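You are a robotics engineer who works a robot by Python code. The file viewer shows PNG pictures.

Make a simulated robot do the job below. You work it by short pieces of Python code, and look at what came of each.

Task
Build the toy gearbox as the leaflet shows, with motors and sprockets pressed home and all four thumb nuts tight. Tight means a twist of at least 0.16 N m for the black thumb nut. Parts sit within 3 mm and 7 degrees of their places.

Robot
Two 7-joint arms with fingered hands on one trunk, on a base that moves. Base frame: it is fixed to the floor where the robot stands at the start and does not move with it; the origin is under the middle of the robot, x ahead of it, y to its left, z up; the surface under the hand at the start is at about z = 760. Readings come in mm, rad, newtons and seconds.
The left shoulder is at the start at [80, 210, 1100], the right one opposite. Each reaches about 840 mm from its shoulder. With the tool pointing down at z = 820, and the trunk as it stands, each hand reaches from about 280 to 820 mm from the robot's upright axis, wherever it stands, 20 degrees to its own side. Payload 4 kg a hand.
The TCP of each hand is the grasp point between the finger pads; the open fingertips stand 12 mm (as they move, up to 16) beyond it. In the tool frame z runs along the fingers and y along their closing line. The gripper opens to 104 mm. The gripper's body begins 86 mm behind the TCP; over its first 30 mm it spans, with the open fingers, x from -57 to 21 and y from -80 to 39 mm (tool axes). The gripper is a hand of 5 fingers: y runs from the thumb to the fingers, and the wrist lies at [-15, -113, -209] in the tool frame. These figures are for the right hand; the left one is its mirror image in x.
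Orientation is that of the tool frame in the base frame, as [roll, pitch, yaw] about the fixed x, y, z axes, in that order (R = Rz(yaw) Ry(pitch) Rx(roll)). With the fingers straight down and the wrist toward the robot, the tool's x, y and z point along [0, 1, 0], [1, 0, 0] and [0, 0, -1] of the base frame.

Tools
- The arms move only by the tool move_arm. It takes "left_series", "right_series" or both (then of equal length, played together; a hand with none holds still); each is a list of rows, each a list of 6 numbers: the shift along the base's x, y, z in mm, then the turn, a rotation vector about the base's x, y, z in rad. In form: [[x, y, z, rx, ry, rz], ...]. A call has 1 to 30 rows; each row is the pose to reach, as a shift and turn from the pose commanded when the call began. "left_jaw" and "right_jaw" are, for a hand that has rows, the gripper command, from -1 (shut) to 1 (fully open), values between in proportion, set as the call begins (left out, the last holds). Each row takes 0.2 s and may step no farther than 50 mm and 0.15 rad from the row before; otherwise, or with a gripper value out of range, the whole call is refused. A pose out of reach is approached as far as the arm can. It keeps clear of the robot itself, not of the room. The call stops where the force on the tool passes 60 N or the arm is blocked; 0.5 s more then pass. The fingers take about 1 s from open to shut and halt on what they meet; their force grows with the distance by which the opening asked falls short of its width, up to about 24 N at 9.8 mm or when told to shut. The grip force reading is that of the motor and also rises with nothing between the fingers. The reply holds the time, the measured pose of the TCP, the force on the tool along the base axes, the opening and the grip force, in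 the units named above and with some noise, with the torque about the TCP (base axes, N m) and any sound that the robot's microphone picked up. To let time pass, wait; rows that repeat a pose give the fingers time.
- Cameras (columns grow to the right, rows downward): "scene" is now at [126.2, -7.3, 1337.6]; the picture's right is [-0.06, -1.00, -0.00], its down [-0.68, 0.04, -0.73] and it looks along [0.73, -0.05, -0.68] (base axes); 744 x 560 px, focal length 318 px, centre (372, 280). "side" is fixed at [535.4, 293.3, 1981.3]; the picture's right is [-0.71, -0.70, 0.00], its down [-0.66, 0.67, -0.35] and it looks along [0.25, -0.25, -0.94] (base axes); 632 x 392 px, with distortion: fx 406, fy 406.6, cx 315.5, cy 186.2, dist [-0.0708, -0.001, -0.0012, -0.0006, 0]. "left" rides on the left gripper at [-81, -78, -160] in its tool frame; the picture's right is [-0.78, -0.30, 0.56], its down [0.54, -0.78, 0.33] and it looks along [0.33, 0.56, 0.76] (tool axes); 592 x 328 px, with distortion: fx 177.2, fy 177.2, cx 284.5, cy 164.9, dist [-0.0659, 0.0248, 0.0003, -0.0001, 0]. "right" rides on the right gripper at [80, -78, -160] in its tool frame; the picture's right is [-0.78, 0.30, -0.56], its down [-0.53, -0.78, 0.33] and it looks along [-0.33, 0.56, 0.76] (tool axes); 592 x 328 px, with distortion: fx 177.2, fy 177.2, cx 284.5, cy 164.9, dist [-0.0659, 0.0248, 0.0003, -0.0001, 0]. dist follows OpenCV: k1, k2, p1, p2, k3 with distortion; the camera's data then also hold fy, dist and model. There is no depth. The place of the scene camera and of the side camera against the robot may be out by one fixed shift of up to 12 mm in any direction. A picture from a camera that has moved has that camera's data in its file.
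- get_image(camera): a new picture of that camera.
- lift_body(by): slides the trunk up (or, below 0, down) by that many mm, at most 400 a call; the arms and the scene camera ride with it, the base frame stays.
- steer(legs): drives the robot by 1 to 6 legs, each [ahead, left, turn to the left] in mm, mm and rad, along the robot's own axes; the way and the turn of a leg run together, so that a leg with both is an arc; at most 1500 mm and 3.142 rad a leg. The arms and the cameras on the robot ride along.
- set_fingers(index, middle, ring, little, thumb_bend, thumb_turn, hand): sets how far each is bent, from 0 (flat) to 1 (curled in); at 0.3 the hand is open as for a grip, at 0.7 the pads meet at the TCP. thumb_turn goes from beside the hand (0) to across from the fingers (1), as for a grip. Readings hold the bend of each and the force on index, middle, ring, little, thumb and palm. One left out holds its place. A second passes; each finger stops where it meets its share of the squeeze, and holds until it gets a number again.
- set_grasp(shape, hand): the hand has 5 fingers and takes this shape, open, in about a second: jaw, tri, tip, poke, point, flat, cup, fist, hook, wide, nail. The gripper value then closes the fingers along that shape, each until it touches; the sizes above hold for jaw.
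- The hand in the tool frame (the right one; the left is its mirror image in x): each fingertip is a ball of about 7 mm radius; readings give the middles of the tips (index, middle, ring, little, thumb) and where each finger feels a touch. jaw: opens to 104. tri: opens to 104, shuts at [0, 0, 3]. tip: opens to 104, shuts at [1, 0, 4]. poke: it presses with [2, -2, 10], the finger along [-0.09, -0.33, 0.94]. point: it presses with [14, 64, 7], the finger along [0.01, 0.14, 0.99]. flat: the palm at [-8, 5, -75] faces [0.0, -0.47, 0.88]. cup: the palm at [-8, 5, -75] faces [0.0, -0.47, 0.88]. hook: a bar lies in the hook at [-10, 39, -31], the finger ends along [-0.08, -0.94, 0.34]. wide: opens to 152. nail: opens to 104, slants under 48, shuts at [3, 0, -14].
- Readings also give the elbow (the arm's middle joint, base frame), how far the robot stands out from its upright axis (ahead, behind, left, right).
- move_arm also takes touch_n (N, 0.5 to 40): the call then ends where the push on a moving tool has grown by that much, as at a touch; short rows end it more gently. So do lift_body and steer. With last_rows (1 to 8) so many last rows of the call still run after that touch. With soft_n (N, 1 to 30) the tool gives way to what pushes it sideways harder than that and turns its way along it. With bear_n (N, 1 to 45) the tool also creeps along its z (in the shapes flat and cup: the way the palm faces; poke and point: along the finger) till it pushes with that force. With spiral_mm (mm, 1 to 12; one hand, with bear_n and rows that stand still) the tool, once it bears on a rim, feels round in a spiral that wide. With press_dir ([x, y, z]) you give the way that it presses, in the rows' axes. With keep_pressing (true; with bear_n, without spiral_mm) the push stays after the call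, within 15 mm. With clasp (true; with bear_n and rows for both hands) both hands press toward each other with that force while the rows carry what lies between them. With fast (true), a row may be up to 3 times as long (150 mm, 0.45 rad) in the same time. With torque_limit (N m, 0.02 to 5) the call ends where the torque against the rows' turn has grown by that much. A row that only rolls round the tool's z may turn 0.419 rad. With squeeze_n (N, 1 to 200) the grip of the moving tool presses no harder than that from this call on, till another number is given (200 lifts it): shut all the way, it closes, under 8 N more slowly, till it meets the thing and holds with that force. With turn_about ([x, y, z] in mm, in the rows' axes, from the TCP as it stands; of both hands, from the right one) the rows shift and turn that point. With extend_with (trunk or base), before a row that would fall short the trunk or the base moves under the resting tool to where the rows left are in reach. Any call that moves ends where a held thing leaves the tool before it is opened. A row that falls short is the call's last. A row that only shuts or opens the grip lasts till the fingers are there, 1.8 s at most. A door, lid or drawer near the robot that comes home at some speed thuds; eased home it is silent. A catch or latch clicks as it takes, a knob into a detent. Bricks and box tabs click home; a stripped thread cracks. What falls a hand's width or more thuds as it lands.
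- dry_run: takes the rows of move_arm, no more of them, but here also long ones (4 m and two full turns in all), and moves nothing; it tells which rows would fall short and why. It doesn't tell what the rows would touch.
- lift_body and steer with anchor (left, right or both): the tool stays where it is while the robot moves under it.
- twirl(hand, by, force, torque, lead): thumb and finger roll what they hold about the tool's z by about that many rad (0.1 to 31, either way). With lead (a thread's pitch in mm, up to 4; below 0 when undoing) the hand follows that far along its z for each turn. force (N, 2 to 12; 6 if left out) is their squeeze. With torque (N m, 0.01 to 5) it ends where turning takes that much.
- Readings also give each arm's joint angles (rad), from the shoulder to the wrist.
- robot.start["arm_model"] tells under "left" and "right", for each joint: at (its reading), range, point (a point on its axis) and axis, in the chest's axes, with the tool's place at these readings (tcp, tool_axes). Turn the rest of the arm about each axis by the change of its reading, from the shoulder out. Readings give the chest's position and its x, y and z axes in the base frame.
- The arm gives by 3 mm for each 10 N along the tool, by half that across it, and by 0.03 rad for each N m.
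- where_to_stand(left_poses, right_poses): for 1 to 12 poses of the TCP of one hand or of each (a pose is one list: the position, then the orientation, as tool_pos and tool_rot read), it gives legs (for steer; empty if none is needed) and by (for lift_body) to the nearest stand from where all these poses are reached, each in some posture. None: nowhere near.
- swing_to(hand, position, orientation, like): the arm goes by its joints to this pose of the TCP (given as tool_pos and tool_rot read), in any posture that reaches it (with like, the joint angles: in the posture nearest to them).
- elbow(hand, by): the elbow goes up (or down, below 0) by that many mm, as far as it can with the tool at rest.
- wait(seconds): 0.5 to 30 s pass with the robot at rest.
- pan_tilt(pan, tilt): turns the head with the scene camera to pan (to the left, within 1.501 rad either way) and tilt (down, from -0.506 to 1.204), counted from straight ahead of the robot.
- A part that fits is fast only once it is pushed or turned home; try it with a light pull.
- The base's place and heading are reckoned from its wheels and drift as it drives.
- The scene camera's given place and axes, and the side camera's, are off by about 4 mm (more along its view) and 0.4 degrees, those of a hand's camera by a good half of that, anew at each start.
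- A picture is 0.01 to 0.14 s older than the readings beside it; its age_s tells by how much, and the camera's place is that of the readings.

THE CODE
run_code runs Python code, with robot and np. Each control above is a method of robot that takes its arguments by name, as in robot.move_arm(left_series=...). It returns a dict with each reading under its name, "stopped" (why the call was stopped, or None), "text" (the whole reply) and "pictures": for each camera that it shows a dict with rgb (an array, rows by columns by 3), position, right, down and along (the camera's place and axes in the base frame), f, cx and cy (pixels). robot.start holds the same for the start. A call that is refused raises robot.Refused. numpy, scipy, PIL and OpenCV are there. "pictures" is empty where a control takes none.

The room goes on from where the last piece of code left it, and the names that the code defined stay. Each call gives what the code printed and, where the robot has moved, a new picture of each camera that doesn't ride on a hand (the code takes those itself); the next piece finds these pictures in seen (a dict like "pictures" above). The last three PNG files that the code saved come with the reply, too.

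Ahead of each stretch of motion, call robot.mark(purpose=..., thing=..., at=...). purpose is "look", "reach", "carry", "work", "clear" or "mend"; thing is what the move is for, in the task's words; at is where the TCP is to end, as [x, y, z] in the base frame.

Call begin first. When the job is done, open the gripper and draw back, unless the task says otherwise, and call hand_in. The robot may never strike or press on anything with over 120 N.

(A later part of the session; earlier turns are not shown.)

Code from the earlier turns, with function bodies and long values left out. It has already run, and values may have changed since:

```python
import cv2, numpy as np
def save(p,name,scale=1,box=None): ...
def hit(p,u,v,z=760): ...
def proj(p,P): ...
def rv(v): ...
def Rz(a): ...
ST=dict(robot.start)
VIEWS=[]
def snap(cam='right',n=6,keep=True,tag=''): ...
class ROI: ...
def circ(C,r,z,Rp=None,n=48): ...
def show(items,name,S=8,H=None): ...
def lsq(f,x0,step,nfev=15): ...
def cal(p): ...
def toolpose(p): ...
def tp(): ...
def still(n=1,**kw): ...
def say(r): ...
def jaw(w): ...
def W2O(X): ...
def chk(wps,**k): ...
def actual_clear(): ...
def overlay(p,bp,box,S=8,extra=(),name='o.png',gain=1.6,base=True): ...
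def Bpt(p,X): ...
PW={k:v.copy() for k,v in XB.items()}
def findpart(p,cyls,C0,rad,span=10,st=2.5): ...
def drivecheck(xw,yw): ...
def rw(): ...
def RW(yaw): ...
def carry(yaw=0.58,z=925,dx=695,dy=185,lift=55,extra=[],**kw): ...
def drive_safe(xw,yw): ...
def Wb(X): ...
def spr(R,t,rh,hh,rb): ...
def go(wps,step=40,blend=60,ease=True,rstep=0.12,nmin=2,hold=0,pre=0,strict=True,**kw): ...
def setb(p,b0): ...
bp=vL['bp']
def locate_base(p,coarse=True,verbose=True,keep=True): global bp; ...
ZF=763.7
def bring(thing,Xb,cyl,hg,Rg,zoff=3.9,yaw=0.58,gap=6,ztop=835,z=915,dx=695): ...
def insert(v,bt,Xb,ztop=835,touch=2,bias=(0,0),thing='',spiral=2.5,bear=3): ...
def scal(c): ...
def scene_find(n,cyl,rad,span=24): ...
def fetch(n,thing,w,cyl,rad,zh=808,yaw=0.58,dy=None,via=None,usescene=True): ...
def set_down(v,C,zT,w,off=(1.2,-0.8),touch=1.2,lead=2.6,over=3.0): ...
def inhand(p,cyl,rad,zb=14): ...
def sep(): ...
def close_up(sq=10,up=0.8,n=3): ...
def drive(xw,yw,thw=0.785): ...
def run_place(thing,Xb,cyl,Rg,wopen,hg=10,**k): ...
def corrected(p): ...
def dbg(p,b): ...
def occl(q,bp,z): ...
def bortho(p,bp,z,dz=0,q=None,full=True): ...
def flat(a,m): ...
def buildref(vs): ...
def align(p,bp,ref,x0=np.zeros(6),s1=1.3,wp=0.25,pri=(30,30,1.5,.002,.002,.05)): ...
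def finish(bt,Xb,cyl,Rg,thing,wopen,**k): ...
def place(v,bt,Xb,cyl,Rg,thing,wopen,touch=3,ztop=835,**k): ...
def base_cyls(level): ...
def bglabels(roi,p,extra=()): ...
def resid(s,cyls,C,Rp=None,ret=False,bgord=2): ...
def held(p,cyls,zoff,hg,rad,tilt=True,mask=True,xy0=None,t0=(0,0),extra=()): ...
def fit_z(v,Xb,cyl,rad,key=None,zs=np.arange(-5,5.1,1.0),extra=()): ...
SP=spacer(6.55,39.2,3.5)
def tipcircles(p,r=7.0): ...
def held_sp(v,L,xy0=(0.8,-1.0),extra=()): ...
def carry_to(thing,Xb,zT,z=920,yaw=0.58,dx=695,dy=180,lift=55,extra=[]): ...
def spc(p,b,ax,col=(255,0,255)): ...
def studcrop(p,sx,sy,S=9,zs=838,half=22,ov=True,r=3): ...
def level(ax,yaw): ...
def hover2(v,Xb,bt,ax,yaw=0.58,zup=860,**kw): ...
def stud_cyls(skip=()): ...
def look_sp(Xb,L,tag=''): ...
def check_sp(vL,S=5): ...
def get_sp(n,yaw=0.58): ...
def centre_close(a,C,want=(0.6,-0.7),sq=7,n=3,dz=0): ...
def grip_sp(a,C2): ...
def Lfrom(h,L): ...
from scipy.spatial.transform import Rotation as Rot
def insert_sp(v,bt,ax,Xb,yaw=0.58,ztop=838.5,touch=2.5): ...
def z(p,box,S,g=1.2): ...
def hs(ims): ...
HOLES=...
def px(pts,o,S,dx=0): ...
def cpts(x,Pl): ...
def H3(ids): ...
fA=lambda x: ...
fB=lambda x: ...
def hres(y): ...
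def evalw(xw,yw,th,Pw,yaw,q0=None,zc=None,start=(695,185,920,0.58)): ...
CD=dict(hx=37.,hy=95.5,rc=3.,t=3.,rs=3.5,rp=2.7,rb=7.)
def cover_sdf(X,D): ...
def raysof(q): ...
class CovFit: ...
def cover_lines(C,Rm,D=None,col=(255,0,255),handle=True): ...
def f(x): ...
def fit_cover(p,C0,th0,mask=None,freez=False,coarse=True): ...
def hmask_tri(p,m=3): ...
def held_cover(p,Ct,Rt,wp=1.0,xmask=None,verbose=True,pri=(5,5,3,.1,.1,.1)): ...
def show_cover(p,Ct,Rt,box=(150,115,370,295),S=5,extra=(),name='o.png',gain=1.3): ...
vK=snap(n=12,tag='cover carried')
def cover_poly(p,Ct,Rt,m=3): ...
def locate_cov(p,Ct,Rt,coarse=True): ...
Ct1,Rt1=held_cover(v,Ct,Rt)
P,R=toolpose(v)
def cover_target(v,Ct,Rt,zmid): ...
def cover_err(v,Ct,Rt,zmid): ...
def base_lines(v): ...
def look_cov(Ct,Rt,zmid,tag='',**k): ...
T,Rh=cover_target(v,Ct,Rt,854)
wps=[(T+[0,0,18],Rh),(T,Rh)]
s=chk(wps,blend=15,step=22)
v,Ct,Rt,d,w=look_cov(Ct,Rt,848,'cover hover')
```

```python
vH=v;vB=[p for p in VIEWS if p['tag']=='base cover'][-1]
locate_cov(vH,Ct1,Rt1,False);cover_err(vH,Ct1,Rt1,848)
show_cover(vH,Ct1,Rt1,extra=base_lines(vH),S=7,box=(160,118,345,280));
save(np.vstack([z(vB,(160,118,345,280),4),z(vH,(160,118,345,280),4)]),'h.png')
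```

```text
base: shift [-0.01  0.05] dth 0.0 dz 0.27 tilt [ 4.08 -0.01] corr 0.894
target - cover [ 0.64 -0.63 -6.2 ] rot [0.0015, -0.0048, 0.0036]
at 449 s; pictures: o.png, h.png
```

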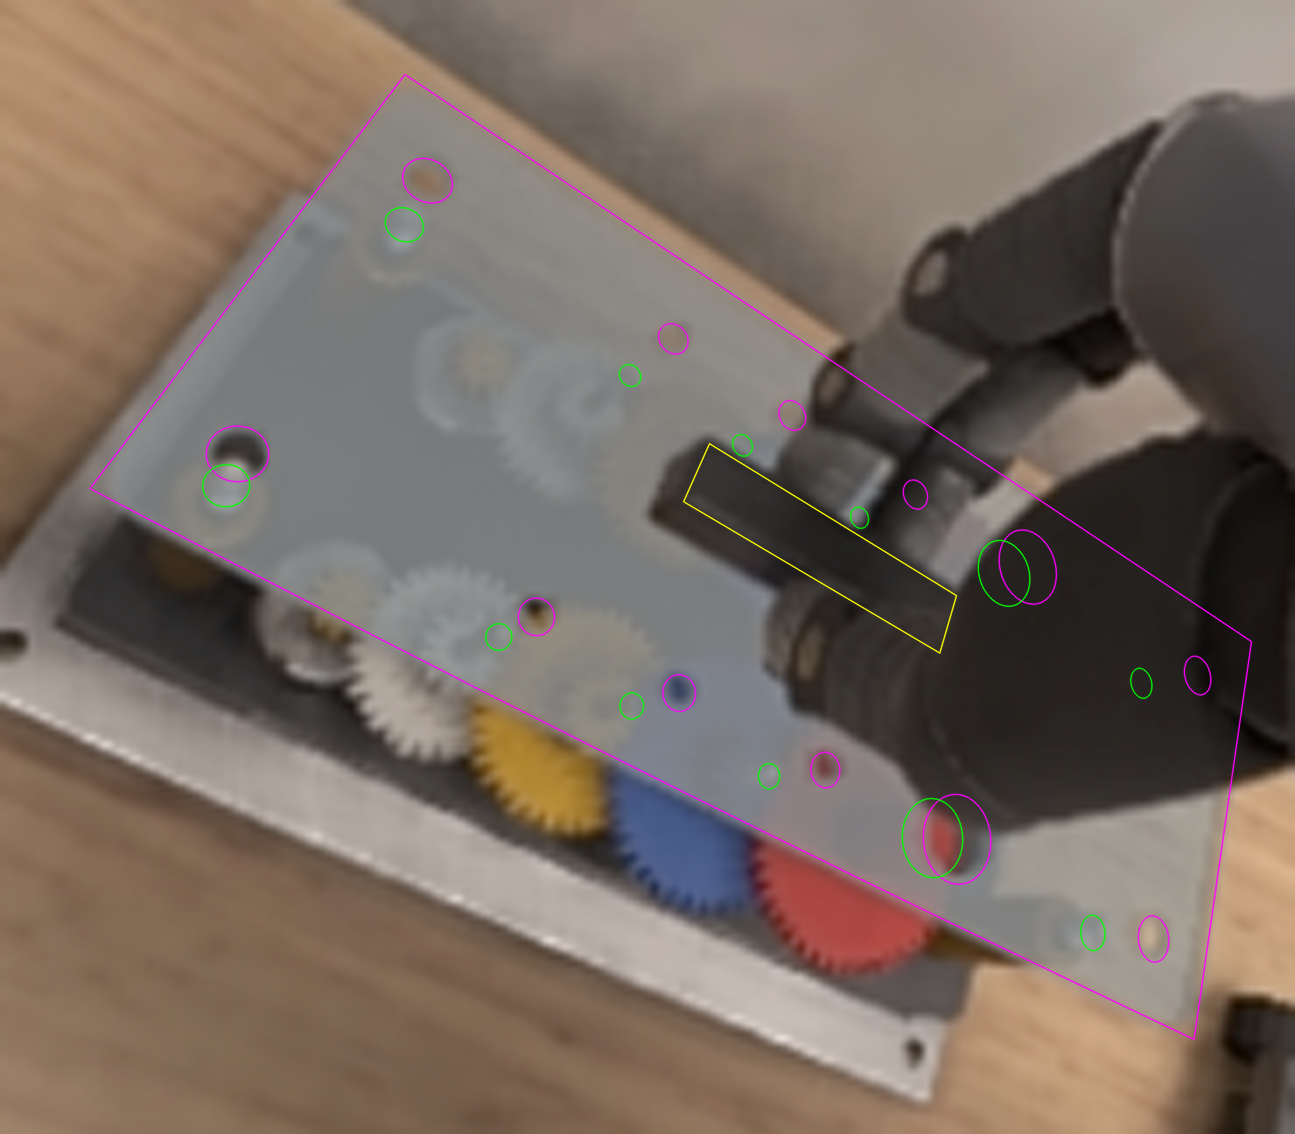

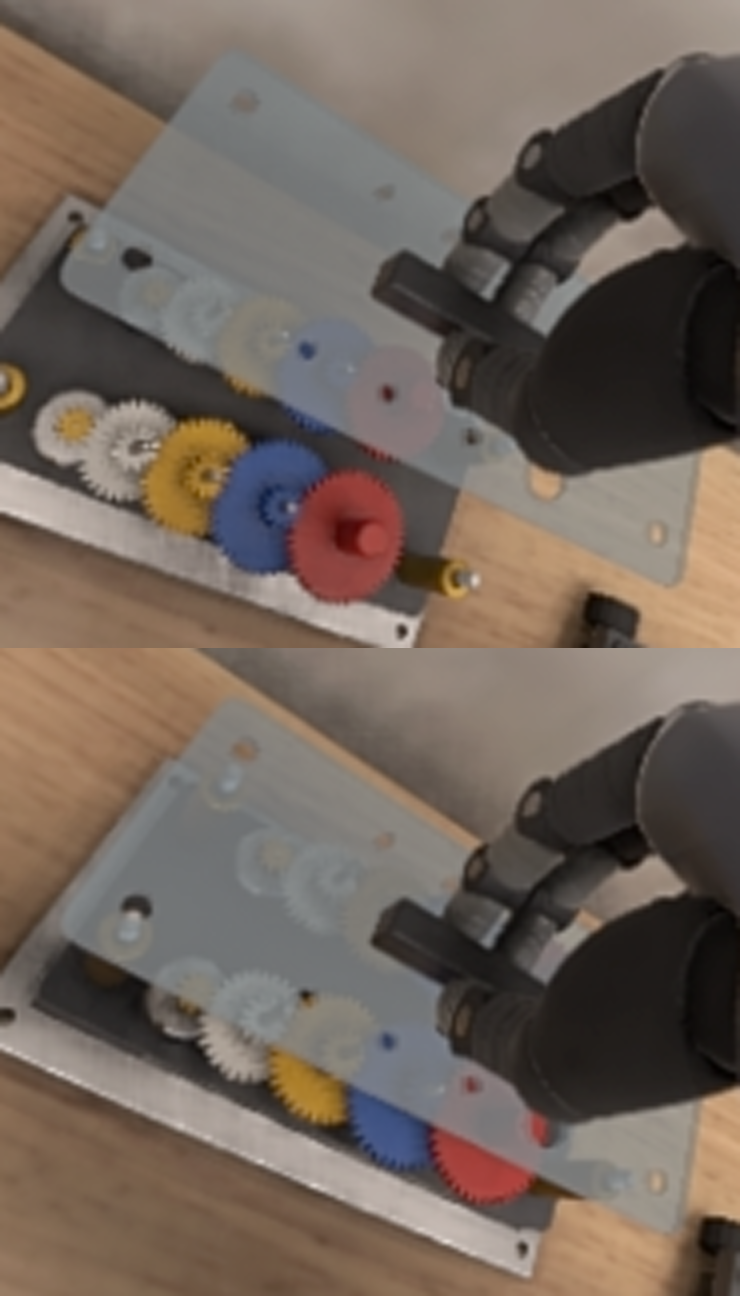

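```python
class CovFit2(CovFit):
    def resid(s,C,Rm,D=None,ret=False,sig=2.0):
        c=s.cov(C,Rm,D)[...,None];m=s.m[...,None];g=lambda a:cv2.GaussianBlur((a*m).astype(np.float32),(0,0),sig).reshape(a.shape[:2]+(-1,))
        n=g(np.ones_like(c))+1e-6;mc=g(c)/n;mI=g(s.img)/n;a=(g(c*s.img)/n-mc*mI)/(g(c*c)/n-mc*mc+0.002);syn=mI+a*(c-mc)
        r=(syn-s.img)[s.sel];nr=np.linalg.norm(r,axis=1,keepdims=True);return (r/(1+(nr/3)**2)**0.4).ravel()
def joint(views,Ct,Rt,pri=(5,5,3,.1,.1,.1),band=3.5):
    x=np.zeros(6);pri=np.array(pri);TP=[toolpose(p) for p in views]
    for k in range(2):
        Fs=[CovFit2(p,P+R@(Ct+x[:3]),R@rv(x[3:])@Rt,mask=hmask_tri(p),band=band) for p,(P,R) in zip(views,TP)]
        x,e=lsq(lambda x:np.concatenate([F.resid(P+R@(Ct+x[:3]),R@rv(x[3:])@Rt) for F,(P,R) in zip(Fs,TP)]+[4*x/pri]),x,[.2,.2,.4,.004,.004,.002],25)
    print(np.round(x,4).tolist(),round(e,3));return Ct+x[:3],rv(x[3:])@Rt
for vs in ([vB],[vH],[vB,vH]):
    Cj,Rj=joint(vs,Ct1,Rt1);cover_err(vH,Cj,Rj,848)
cS=snap('scene',n=14,keep=False);c=scal(cS);P,R=toolpose(vH);C_=P+R@Cj;uv=proj(c,C_)[0].astype(int);c['rgb']=cS['rgb']
box=(uv[0]-50,uv[1]-38,uv[0]+50,uv[1]+38)
save(np.vstack([overlay(c,bp,box,9,e_,name=None,gain=1.2,base=False) for e_ in ([],cover_lines(C_,R@Rj)+base_lines(vH))]),'h.png')
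show_cover(vH,Cj,Rj,extra=base_lines(vH),S=7,box=(160,118,345,280));
```

```text
[0.0768, 0.0309, -0.068, 0.0079, 0.0022, -0.0011] 1.562
target - cover [ 0.62 -0.71 -6.27] rot [0.0002, -0.0128, 0.0024]
[0.3386, 0.0014, -0.1484, 0.0066, 0.0004, -0.0011] 1.73
target - cover [ 0.67 -0.97 -6.35] rot [0.0019, -0.0113, 0.0024]
[0.1381, 0.0454, -0.0219, 0.0057, 0.0008, -0.001] 1.649
target - cover [ 0.61 -0.77 -6.22] rot [0.0013, -0.0105, 0.0025]
at 449 s; pictures: h.png, o.png
```

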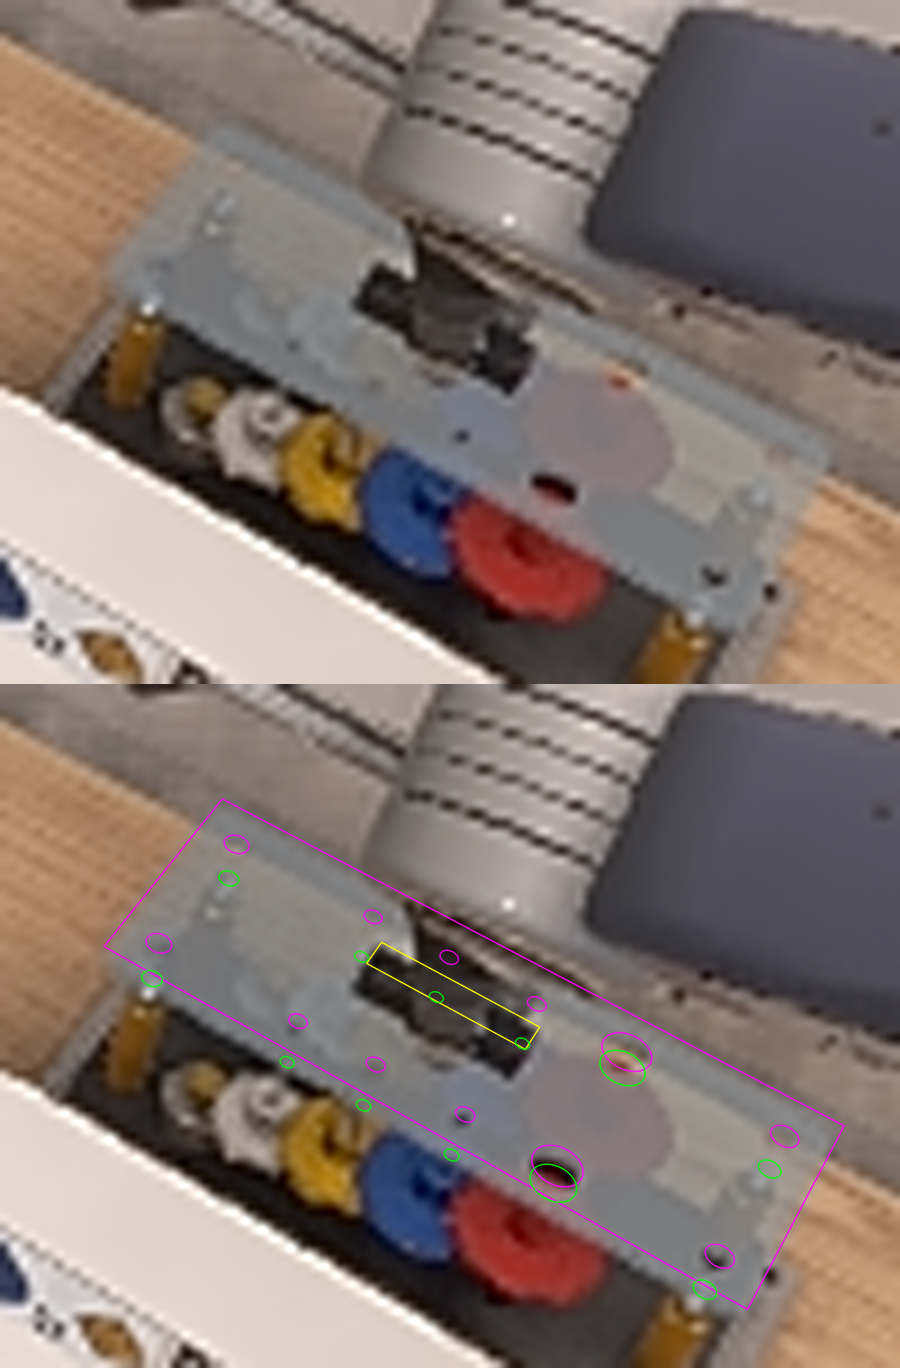

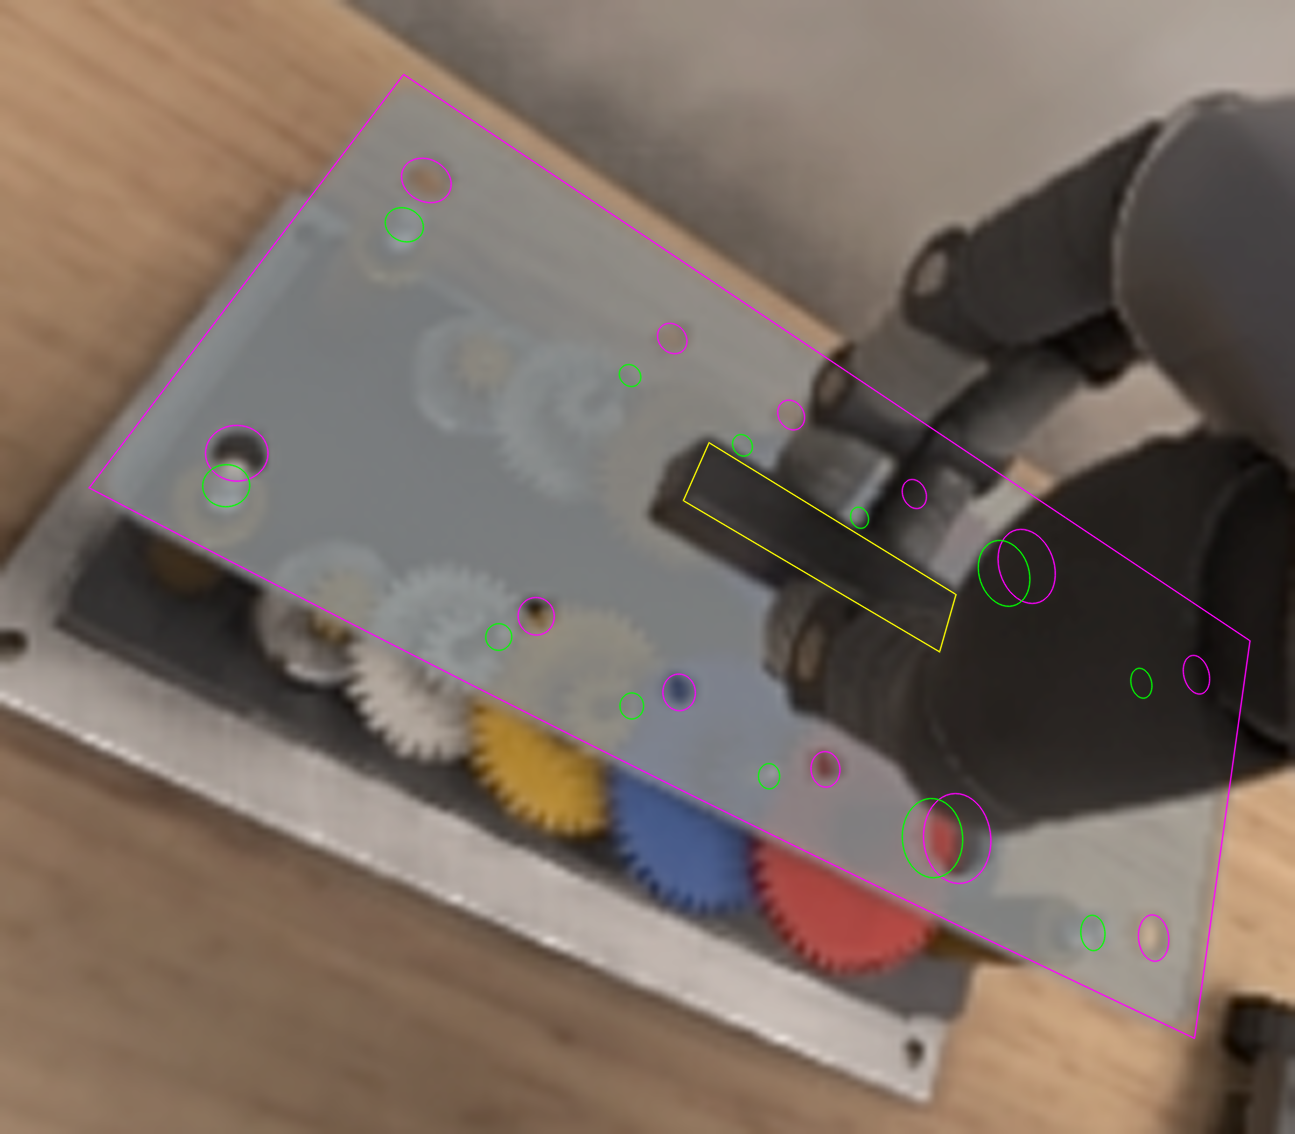

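```python
Ct,Rt=Cj,Rj
def lower_cover(v,Ct,Rt,zend=829.5,touch=2,step=1.2,first=2.0,bias=(0,0,0)):
    P,R=toolpose(v);d,w=cover_err(v,Ct,Rt,zend);w=w*np.array([0.7,0.7,1]);w[2]+=bias[2];d[:2]+=bias[:2]
    dP=d+R@Ct-rv(w)@R@Ct
    zs=[-first*0.5,-first]+list(np.arange(-first-step,dP[2]-0.01,-step))
    robot.mark(purpose='carry',thing='cover',at=list(P+dP+[0,0,2]))
    rows=[list(map(float,np.r_[dP[:2],z_,w])) for z_ in zs][:30]
    r=say(robot.move_arm(right_series=rows,touch_n=touch));print(ST['right_fingertips'][:2],ST['right_fingertips'][4]);return r
r=lower_cover(vH,Ct,Rt)
v=snap(n=14,tag='cover down');locate_cov(v,Ct,Rt,False);cover_err(v,Ct,Rt,831.7)
C2_,R2_=joint([v],Ct,Rt);cover_err(v,C2_,R2_,831.7)
show_cover(v,C2_,R2_,extra=base_lines(v),S=7,box=(160,118,345,280));save(z(v,(160,118,345,280),6,1.3),'h.png')
```

```text
target - cover [  0.61  -0.7  -24.72] rot [0.0013, -0.0105, 0.0025]
t=453.1 P=[891.76 575.88 843.74] tilt=[0.02, 0.009] yaw=0.107 F=[-0.4, 1.3, -1.6] Tq=[0.0, 0.02, -0.01] w=8.6 ff=[5.6, 6.0, 0.1, 0.1, 12.3, 0.0] el=[719.4, 292.0, 1207.2] q=[0.68, 1.22, -2.01, 1.01, 0.67, -0.91, 1.66] STOP:stopped in row 20 (right hand): the force on the tool changed by as much as was asked; the commanded pose now lies on the row's line, as far along as the tool got stopped in row 20 (right hand): the force on the tool changed by as much as was asked; the commanded pose now lies on the row's line, as far along as the tool got
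[[8.9, 10.5, 4.0], [-8.2, 10.8, 2.9]] [0.1, -9.7, 2.8]
base: shift [0.27 0.87] dth 0.0001 dz -0.2 tilt [ 3.69 -0.04] corr 0.878
target - cover [ 0.04  0.55 -0.66] rot [-0.0002, 0.0002, -0.0054]
[0.2605, -0.2069, -0.1931, -0.0025, 0.0032, -0.002] 1.723
target - cover [ 0.28  0.31 -0.85] rot [-0.0036, 0.0024, -0.0075]
at 453 s; pictures: scene, side, o.png, h.png
```

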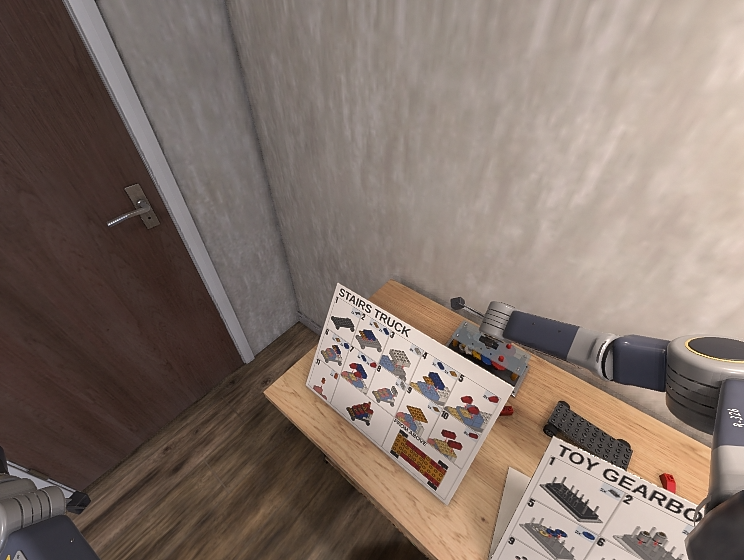

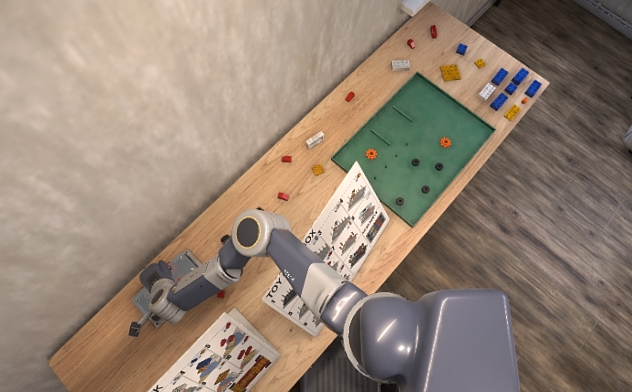

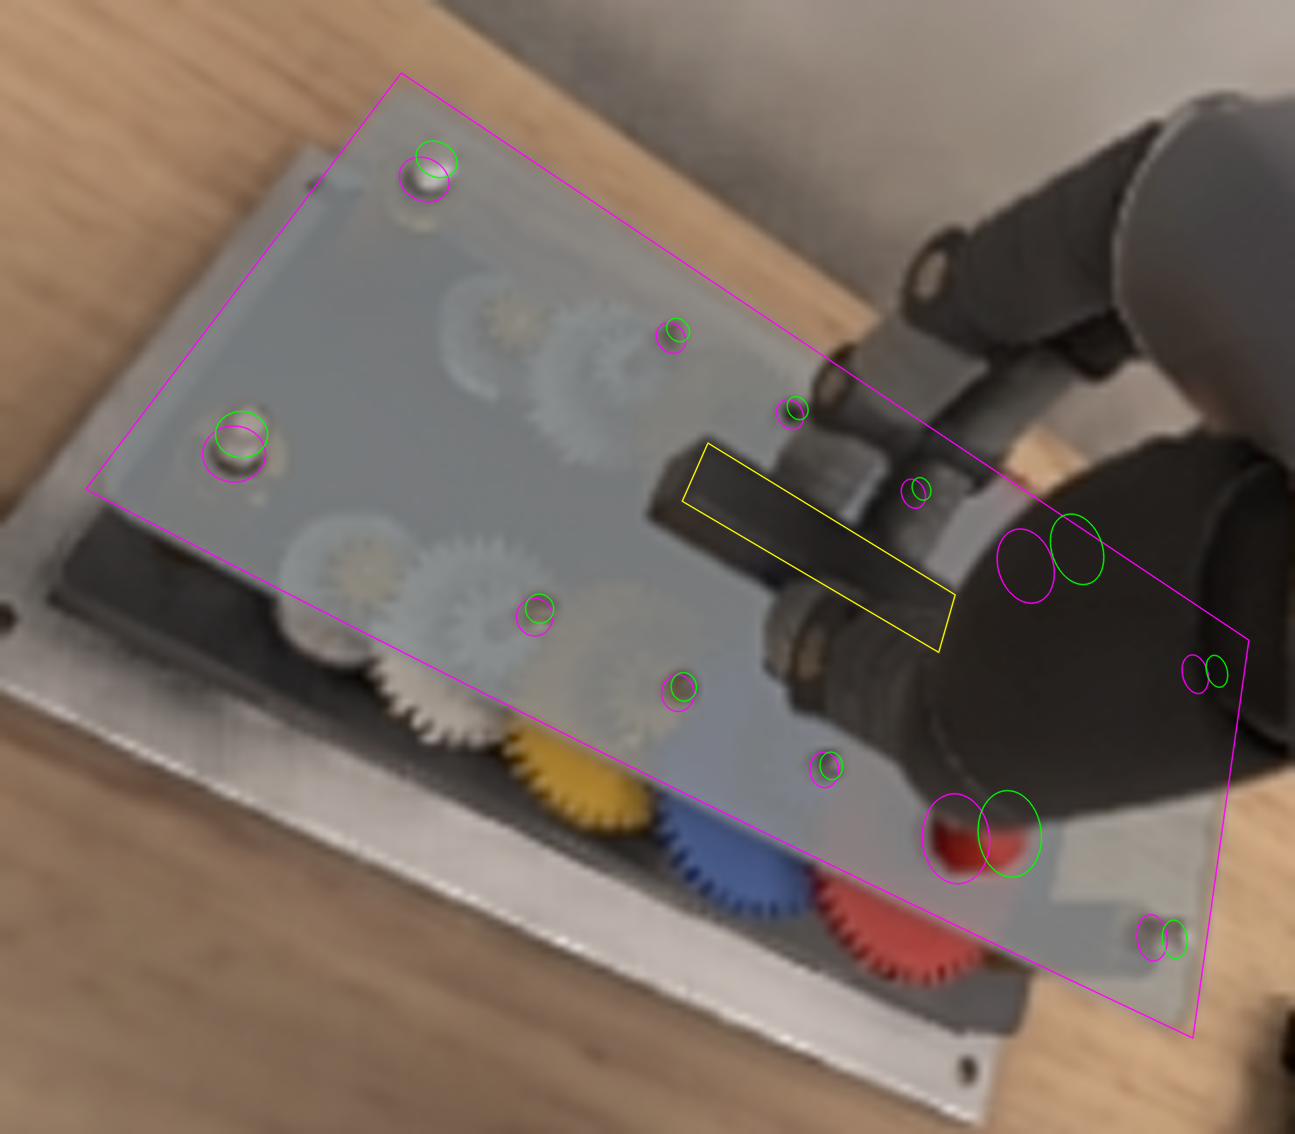

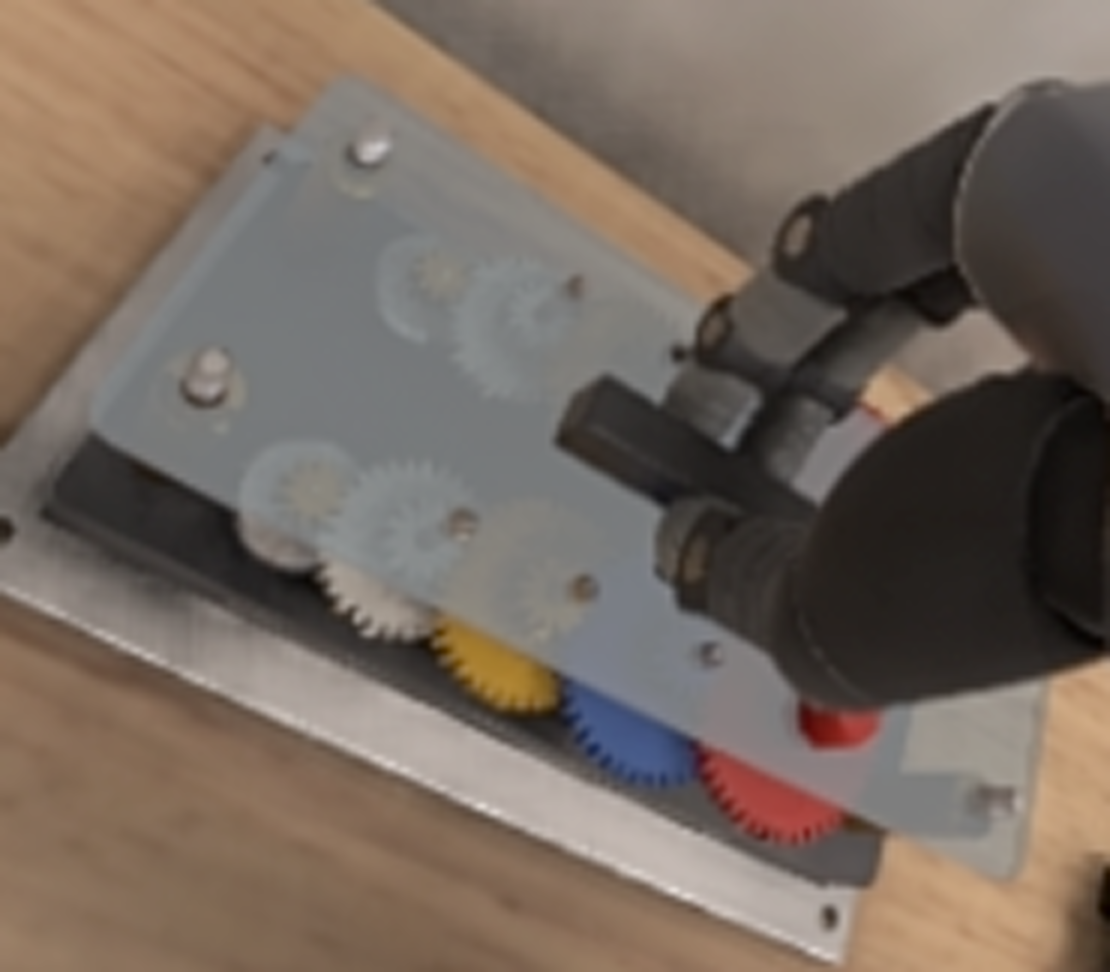

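```python
P,R=tp();robot.mark(purpose='clear',thing='cover',at=[P[0]+15,P[1],920])
say(still(1,right_jaw=jaw(19)));vr=snap(n=8,tag='released')
E=W2O(np.r_[rw()[:2]+[695,185],920]);wps=[(P+[0,0,45],R),(E,RW(0.58))];print(chk(wps,step=34,blend=22))
say(go(wps,step=34,blend=22));print(actual_clear())
vL=snap(n=12,tag='cover on');locate_base(vL)
Cb_=Bpt(vL,[0,0,831.7]);Rb_=Rz(vL['bp'][2])
F=CovFit2(vL,Cb_,Rb_,mask=hmask_tri(vL),band=3.5);x,e=lsq(lambda x:F.resid(Cb_+x[:3],rv(x[3:])@Rb_),np.zeros(6),[.2,.2,.4,.004,.004,.002],20);print(np.round(x,3).tolist(),e)
save(hs([overlay(vL,bp,(190,165,340,328),5,e_,name=None,base=False,gain=1.3) for e_ in ([],cover_lines(Cb_,Rb_)+base_lines(vL))]),'o.png')
```

```text
t=454.3 P=[891.98 575.72 844.05] tilt=[0.021, 0.009] yaw=0.107 F=[-0.3, -0.4, 0.8] Tq=[-0.02, 0.02, 0.04] w=16.3 ff=[0.0, 0.0, 0.1, 0.0, 0.5, 0.0] el=[723.6, 290.7, 1204.3] q=[0.68, 1.22, -2.01, 1.01, 0.67, -0.91, 1.66]  
minclear 38 wr row 0/8; end q [ 0.84  1.42 -2.02  1.12  1.09 -0.58  0.86] elbow [ 734.87  244.95 1265.51]
t=456.5 P=[910.87 575.44 921.76] tilt=[0.006, -0.003] yaw=0.652 F=[0.1, -0.4, -0.4] Tq=[0.03, -0.01, 0.01] w=19.5 ff=[0.0, 0.1, 0.0, 0.0, 0.0, 0.0] el=[736.2, 245.1, 1267.9] q=[0.86, 1.42, -2.01, 1.14, 1.07, -0.6, 0.88]  
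{'up': 188, 'fore': 129, 'wr': 112, 'hand': 132, 'cam': 105}
base: shift [ 1.3  -1.28] dth -0.0011 dz 1.23 tilt [ 1.37 -0.98] corr 0.984
[-0.028, -0.734, 0.06, 0.006, -0.015, 0.007] 1.7647812
at 457 s; pictures: scene, side, o.png
```

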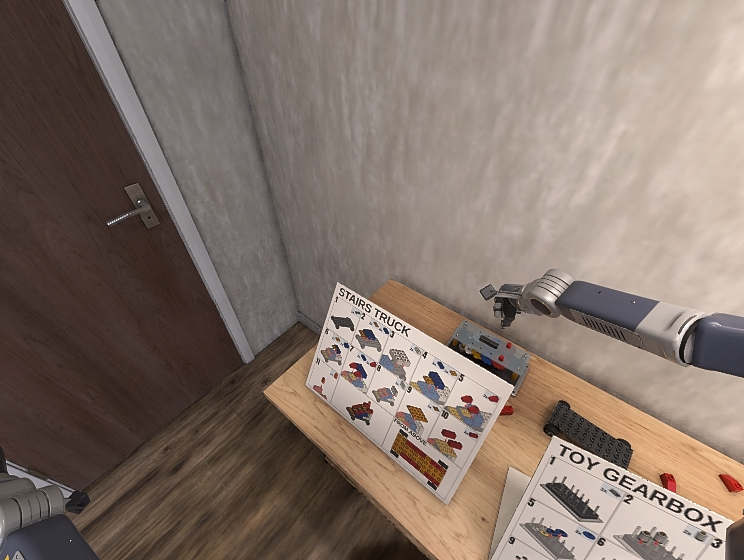

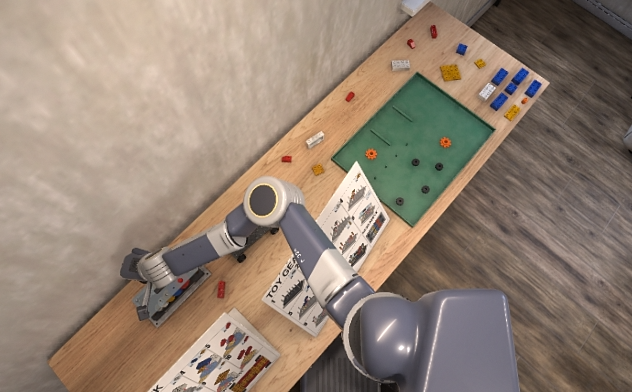

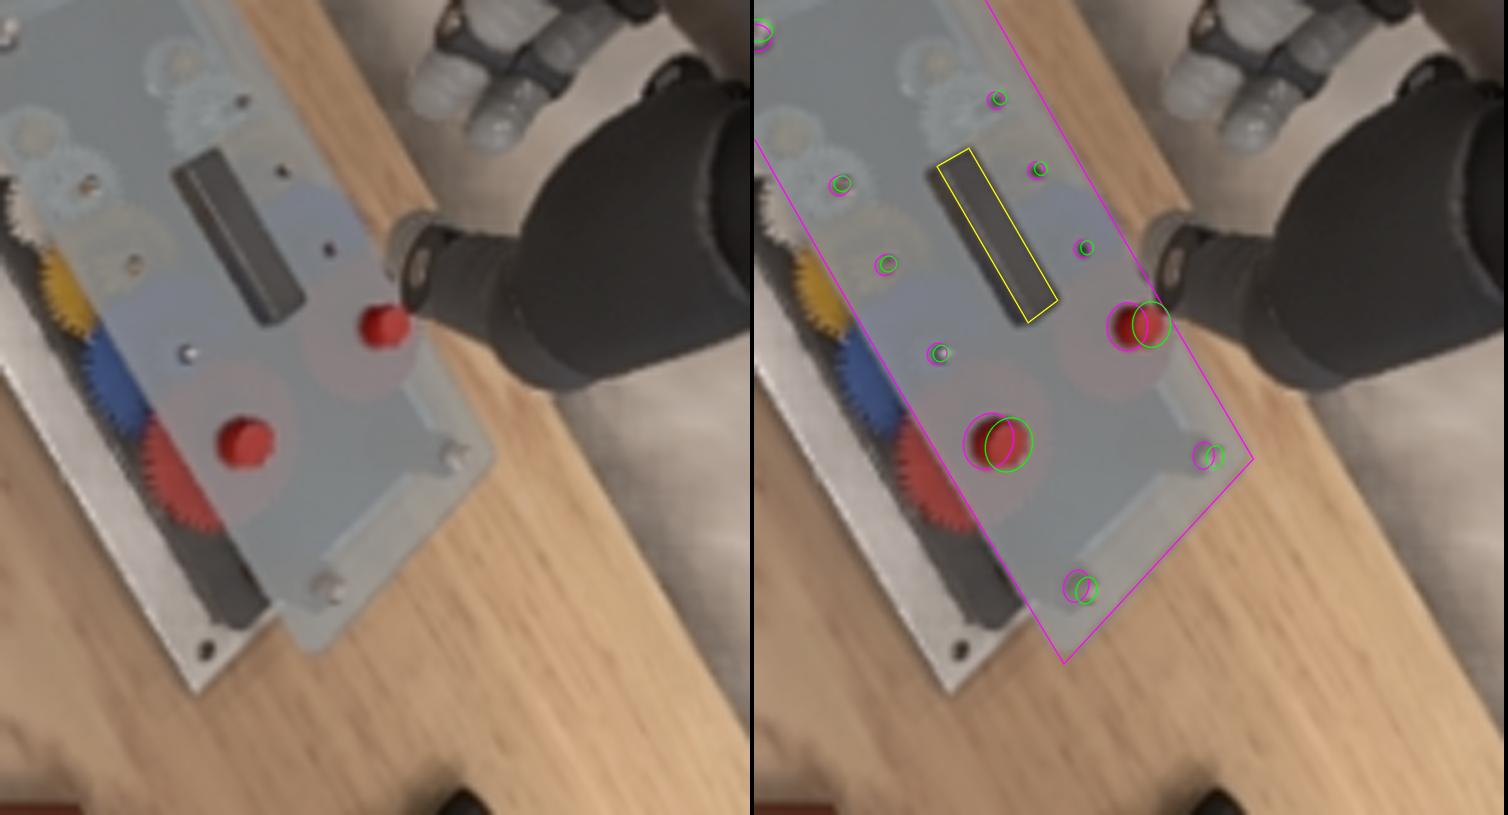

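```python
save(hs([z(VIEWS[137],(185,190,225,230),10,1.7),z(VIEWS[112],(155,248,197,290),10,1.7),z(VIEWS[112],(268,300,308,328),10,1.7)]),'o.png')
def nutviews():
    out=[]
    for i,p in enumerate(VIEWS):
        if p['cam']=='right' and 'bp' not in p and ('hover' in p['tag'] or p['tag'] in('pre','down')): out.append(i)
    return out
ids=[81,91,92,100,120,121,128,129,139]
save(np.vstack([np.hstack([z(VIEWS[i],(100,150,330,328),2,1.4) for i in ids[k:k+3]]) for k in (0,3,6)]),'h.png')
print({k:PW[k] for k in ('n1','n2','n3','n4','k1','k2')})
```

```text
{'n1': array([ 624.09, -163.89,  779.69]), 'n2': array([ 589.95, -250.72,  780.57]), 'n3': array([ 672.2 , -301.19,  780.38]), 'n4': array([ 606.77, -342.75,  781.9 ]), 'k1': array([ 797.12, -224.33,  777.02]), 'k2': array([ 646.2 , -432.34,  779.37])}
at 457 s; pictures: o.png, h.png
```

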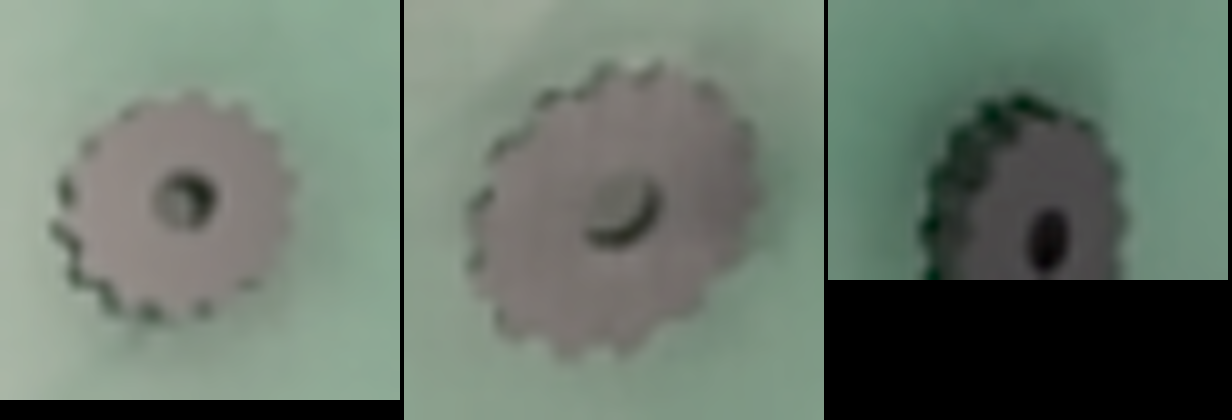

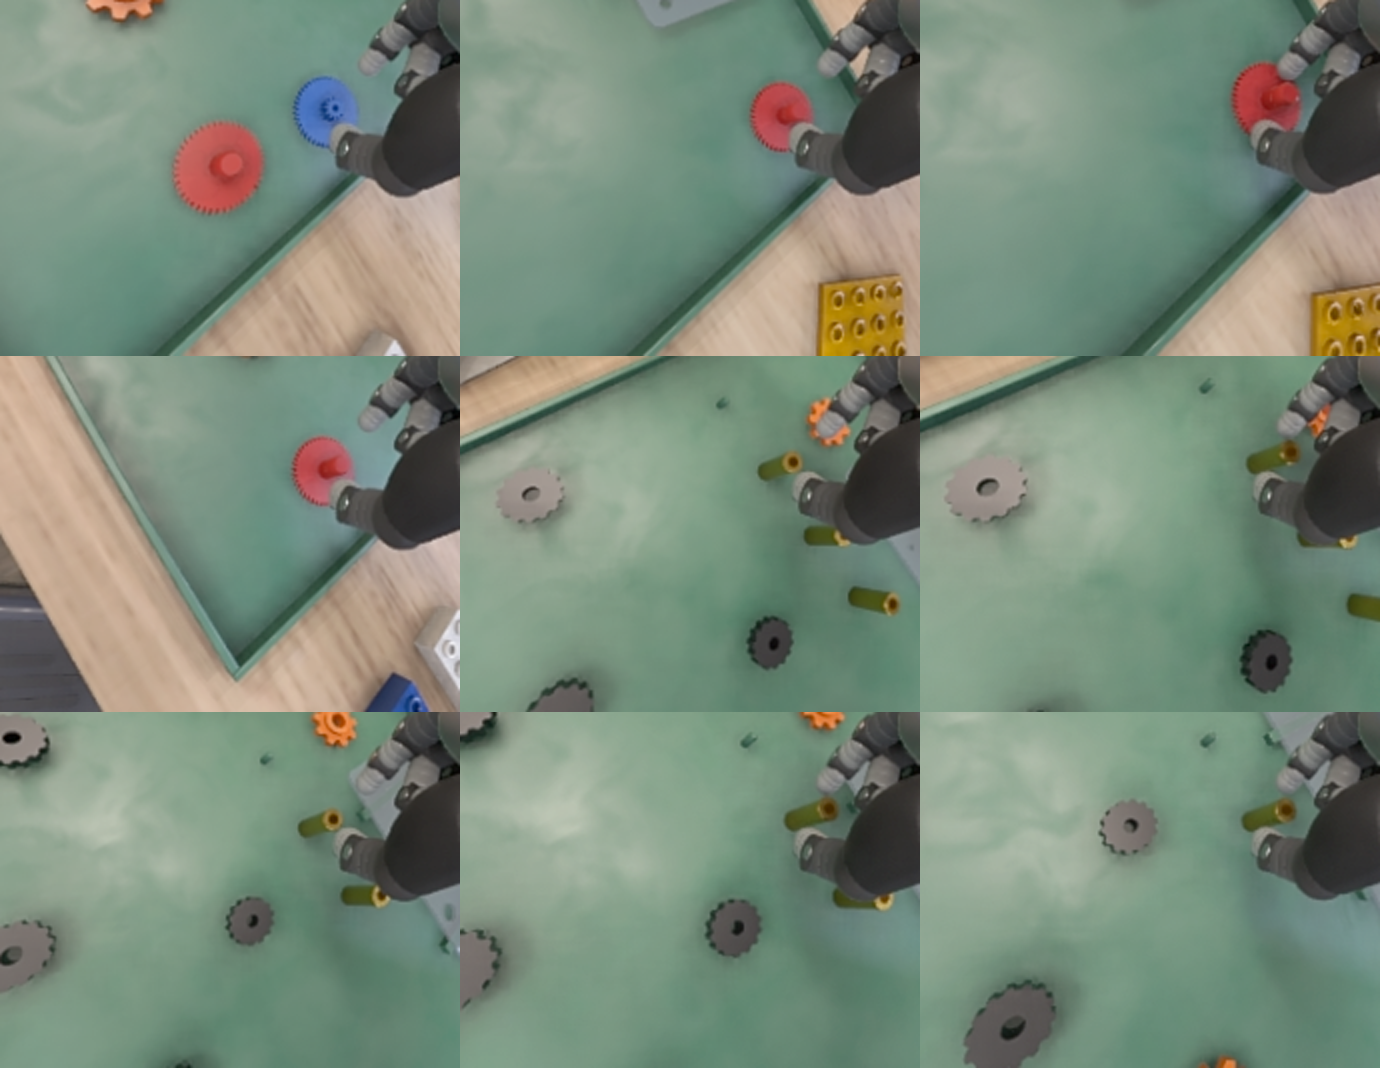

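```python
def nut2(R,z0,z1,rb=3,rc=6): return [(0,0,R,z0,z1,[rb],10)]+([(0,0,rc,0,z0,[],20)] if z0>0.3 else [])
picks={120:(100+(770-460)/2,150+(642-356)/2),121:(100+(1266-920)/2,150+(661-356)/2),128:(100+249/2,150+(921-712)/2),129:(100+(733-460)/2,150+(928-712)/2),139:(100+(1129-920)/2,150+(827-712)/2),137:(203,211)}
Rs_=[];X0=[]
for i,(u,v_) in picks.items():
    q=cal(VIEWS[i]);X=hit(q,u,v_,775);Rs_.append(ROI(q,X,17,ss=3));X0.append(X)
def f(x):
    R_,t,z1=x[:3];out=[]
    for k,(roi,X) in enumerate(zip(Rs_,X0)):
        o=np.array(roi.p['position']);Xk=o+(X-o)*(ZF+z1-o[2])/(X[2]-o[2]);out.append(roi.resid(nut2(R_,z1-t,z1),np.r_[Xk[:2]+x[3+2*k:5+2*k],ZF]))
    return np.concatenate(out)
x,e=lsq(f,np.r_[12,7,12,np.zeros(12)],[.2,.5,1.]+[.3]*12,25);print(x,e)
its=[]
for k,(roi,X) in enumerate(zip(Rs_,X0)):
    o=np.array(roi.p['position']);Xk=o+(X-o)*(ZF+x[2]-o[2])/(X[2]-o[2]);its.append((roi,nut2(x[0],x[2]-x[1],x[2]),np.r_[Xk[:2]+x[3+2*k:5+2*k],ZF],None));print(list(picks)[k],its[-1][2])
show(its,'o.png',H=230)
```

```text
[12.47  8.46 13.2   1.12 -1.39  1.6  -1.63  1.55 -0.61  1.68 -0.69  1.05  0.64  1.08  1.12] 6.067700140513074
120 [ 677.93 -284.54  763.7 ]
121 [ 680.24 -285.36  763.7 ]
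128 [ 679.52 -278.06  763.7 ]
129 [ 680.28 -277.55  763.7 ]
139 [ 687.3  -270.74  763.7 ]
137 [ 686.48 -270.23  763.7 ]
at 457 s; pictures: o.png
```

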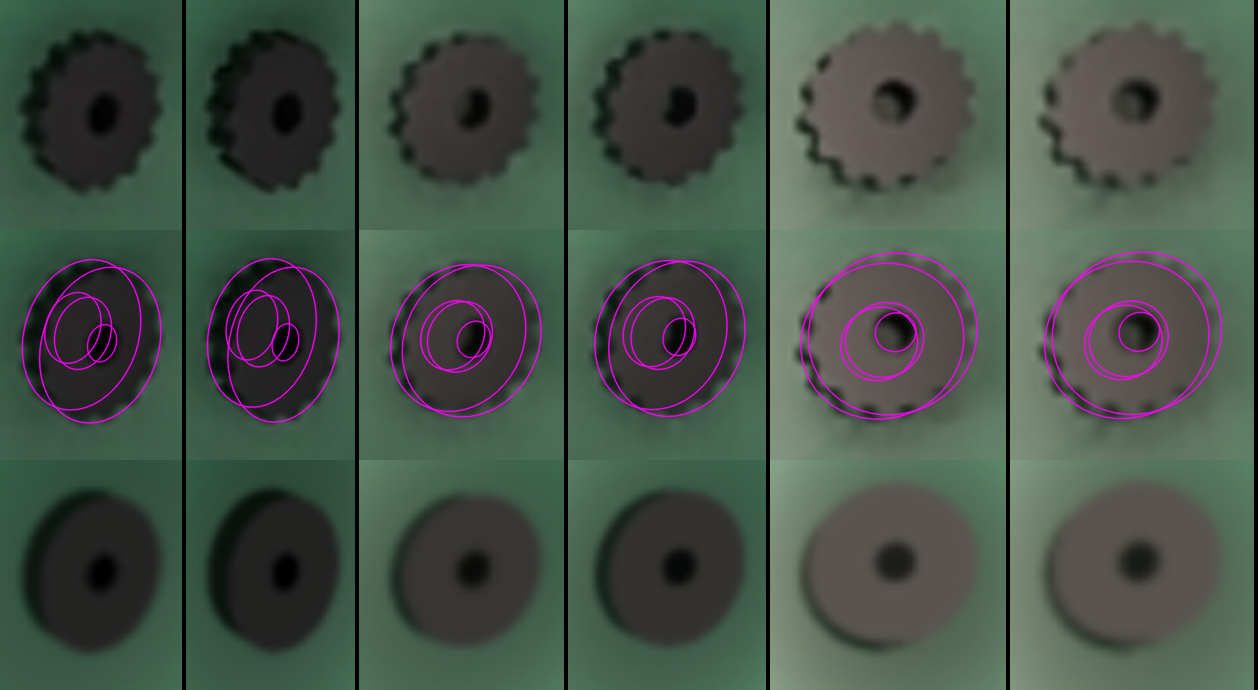

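```python
s4g={120:(745,-318),121:(746,-319),128:(745,-306),129:(745,-306),137:(751,-298),139:(751.5,-298)}
ths={120:0,121:0,128:0.008,129:0.008,137:0.0175,139:0.0175}
A=[];b=[]
for k,i in enumerate(picks):
    p=VIEWS[i];Cs,_,e,it=findpart(p,SP,np.r_[s4g[i],ZF],24,span=10);o=np.array(cal(p)['position']);X=its[k][2]+[0,0,x[2]];sl=(X-o)[:2]/(X-o)[2]
    Rm=Rz(-ths[i])[:2,:2];rel=Rm@(X-Cs)[:2];sl=Rm@sl;print(i,Cs,round(e,1),rel,sl)
    A+=[[1,0,-sl[0]],[0,1,-sl[1]]];b+=list(rel)
s_,res,_,_=np.linalg.lstsq(np.array(A),np.array(b),rcond=None);print(s_,'top',x[2]+s_[2],np.array(A)@s_-b)
```

```text
120 [ 742.35 -313.43  763.7 ] 4.0 [-64.42  28.89] [-0.22  0.51]
121 [ 745.13 -313.98  763.7 ] 6.8 [-64.9   28.62] [-0.28  0.63]
128 [ 744.36 -306.24  763.7 ] 3.3 [-64.61  28.7 ] [-0.21  0.23]
129 [ 722.5  -282.13  763.7 ] 0.8 [-42.19   4.92] [-0.26  0.28]
139 [ 752.54 -298.8   763.7 ] 4.0 [-64.74  29.19] [-0.23 -0.04]
137 [ 751.02 -298.06  763.7 ] 4.3 [-64.04  28.95] [-0.21 -0.03]
[-61.55  25.69   3.1 ] top 16.305959682960562 [  3.56  -4.77   4.21  -4.87   3.72  -3.72 -18.56  19.89   3.91  -3.38   3.16  -3.16]
at 457 s; pictures: none, as the robot has not moved
```

```python
NU=nut2(12.4,5.4,13.8,3,6)
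robot.mark(purpose='reach',thing='thumb nut',at=list(W2O(np.r_[PW['n3'][:2],777.6])))
say(robot.set_grasp(shape='tip',hand='right'))
v,C,it=fetch('n3','thumb nut',35,NU,17,zh=806,yaw=0.58)
print(actual_clear(),ST['right_fingertips'][0],ST['right_fingertips'][4])
show([it],'o.png',H=300);save(v['rgb'],'h.png',2)
```

```text
t=457.4 P=[910.55 575.84 921.51] tilt=[0.006, -0.003] yaw=0.651 F=[0.2, 0.3, -0.5] Tq=[0.0, -0.02, -0.02] w=101.0 ff=[0.0, 0.0, 0.0, 0.1, 0.0, 0.0] el=[736.2, 245.1, 1267.9] q=[0.86, 1.42, -2.01, 1.14, 1.06, -0.6, 0.88]  
drive clearance (np.float64(60.8865890347322), 'cam')
leg [-544.25 -532.93    0.  ] world [ 222.2  -447.22] 0.766 None
t=462.2 P=[ 938.14 -195.02  920.55] tilt=[0.006, -0.004] yaw=0.647 F=[-0.3, -0.2, 0.2] Tq=[-0.03, -0.01, 0.02] w=101.4 ff=[0.0, 0.0, 0.0, 0.0, 0.0, 0.0] el=[760.9, -530.1, 1261.6] q=[0.86, 1.42, -2.01, 1.14, 1.07, -0.6, 0.88]  
scene: shift [-0.69 -4.25] 8.1
minclear 147 cam row 1/10; end q [ 1.1   0.99 -2.3   1.7   0.04 -0.98  1.63] elbow [ 706.69 -588.15 1145.97]
t=464.6 P=[ 690.14 -253.1   805.13] tilt=[-0.002, 0.004] yaw=0.654 F=[0.6, -0.2, 0.2] Tq=[-0.02, 0.0, 0.04] w=34.0 ff=[0.0, 0.0, 0.1, 0.1, 0.1, 0.1] el=[709.1, -592.3, 1140.6] q=[1.11, 0.98, -2.31, 1.72, 0.02, -0.99, 1.64]  
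hand: [ 692.79 -254.38  763.7 ] vs expected [ 0.84 -0.3 ] 3.6
{'up': 530, 'fore': 283, 'wr': 266, 'hand': 189, 'cam': 210} [-0.4, 25.2, 4.0] [0.3, -26.9, 3.5]
at 465 s; pictures: scene, side, o.png, h.png
```

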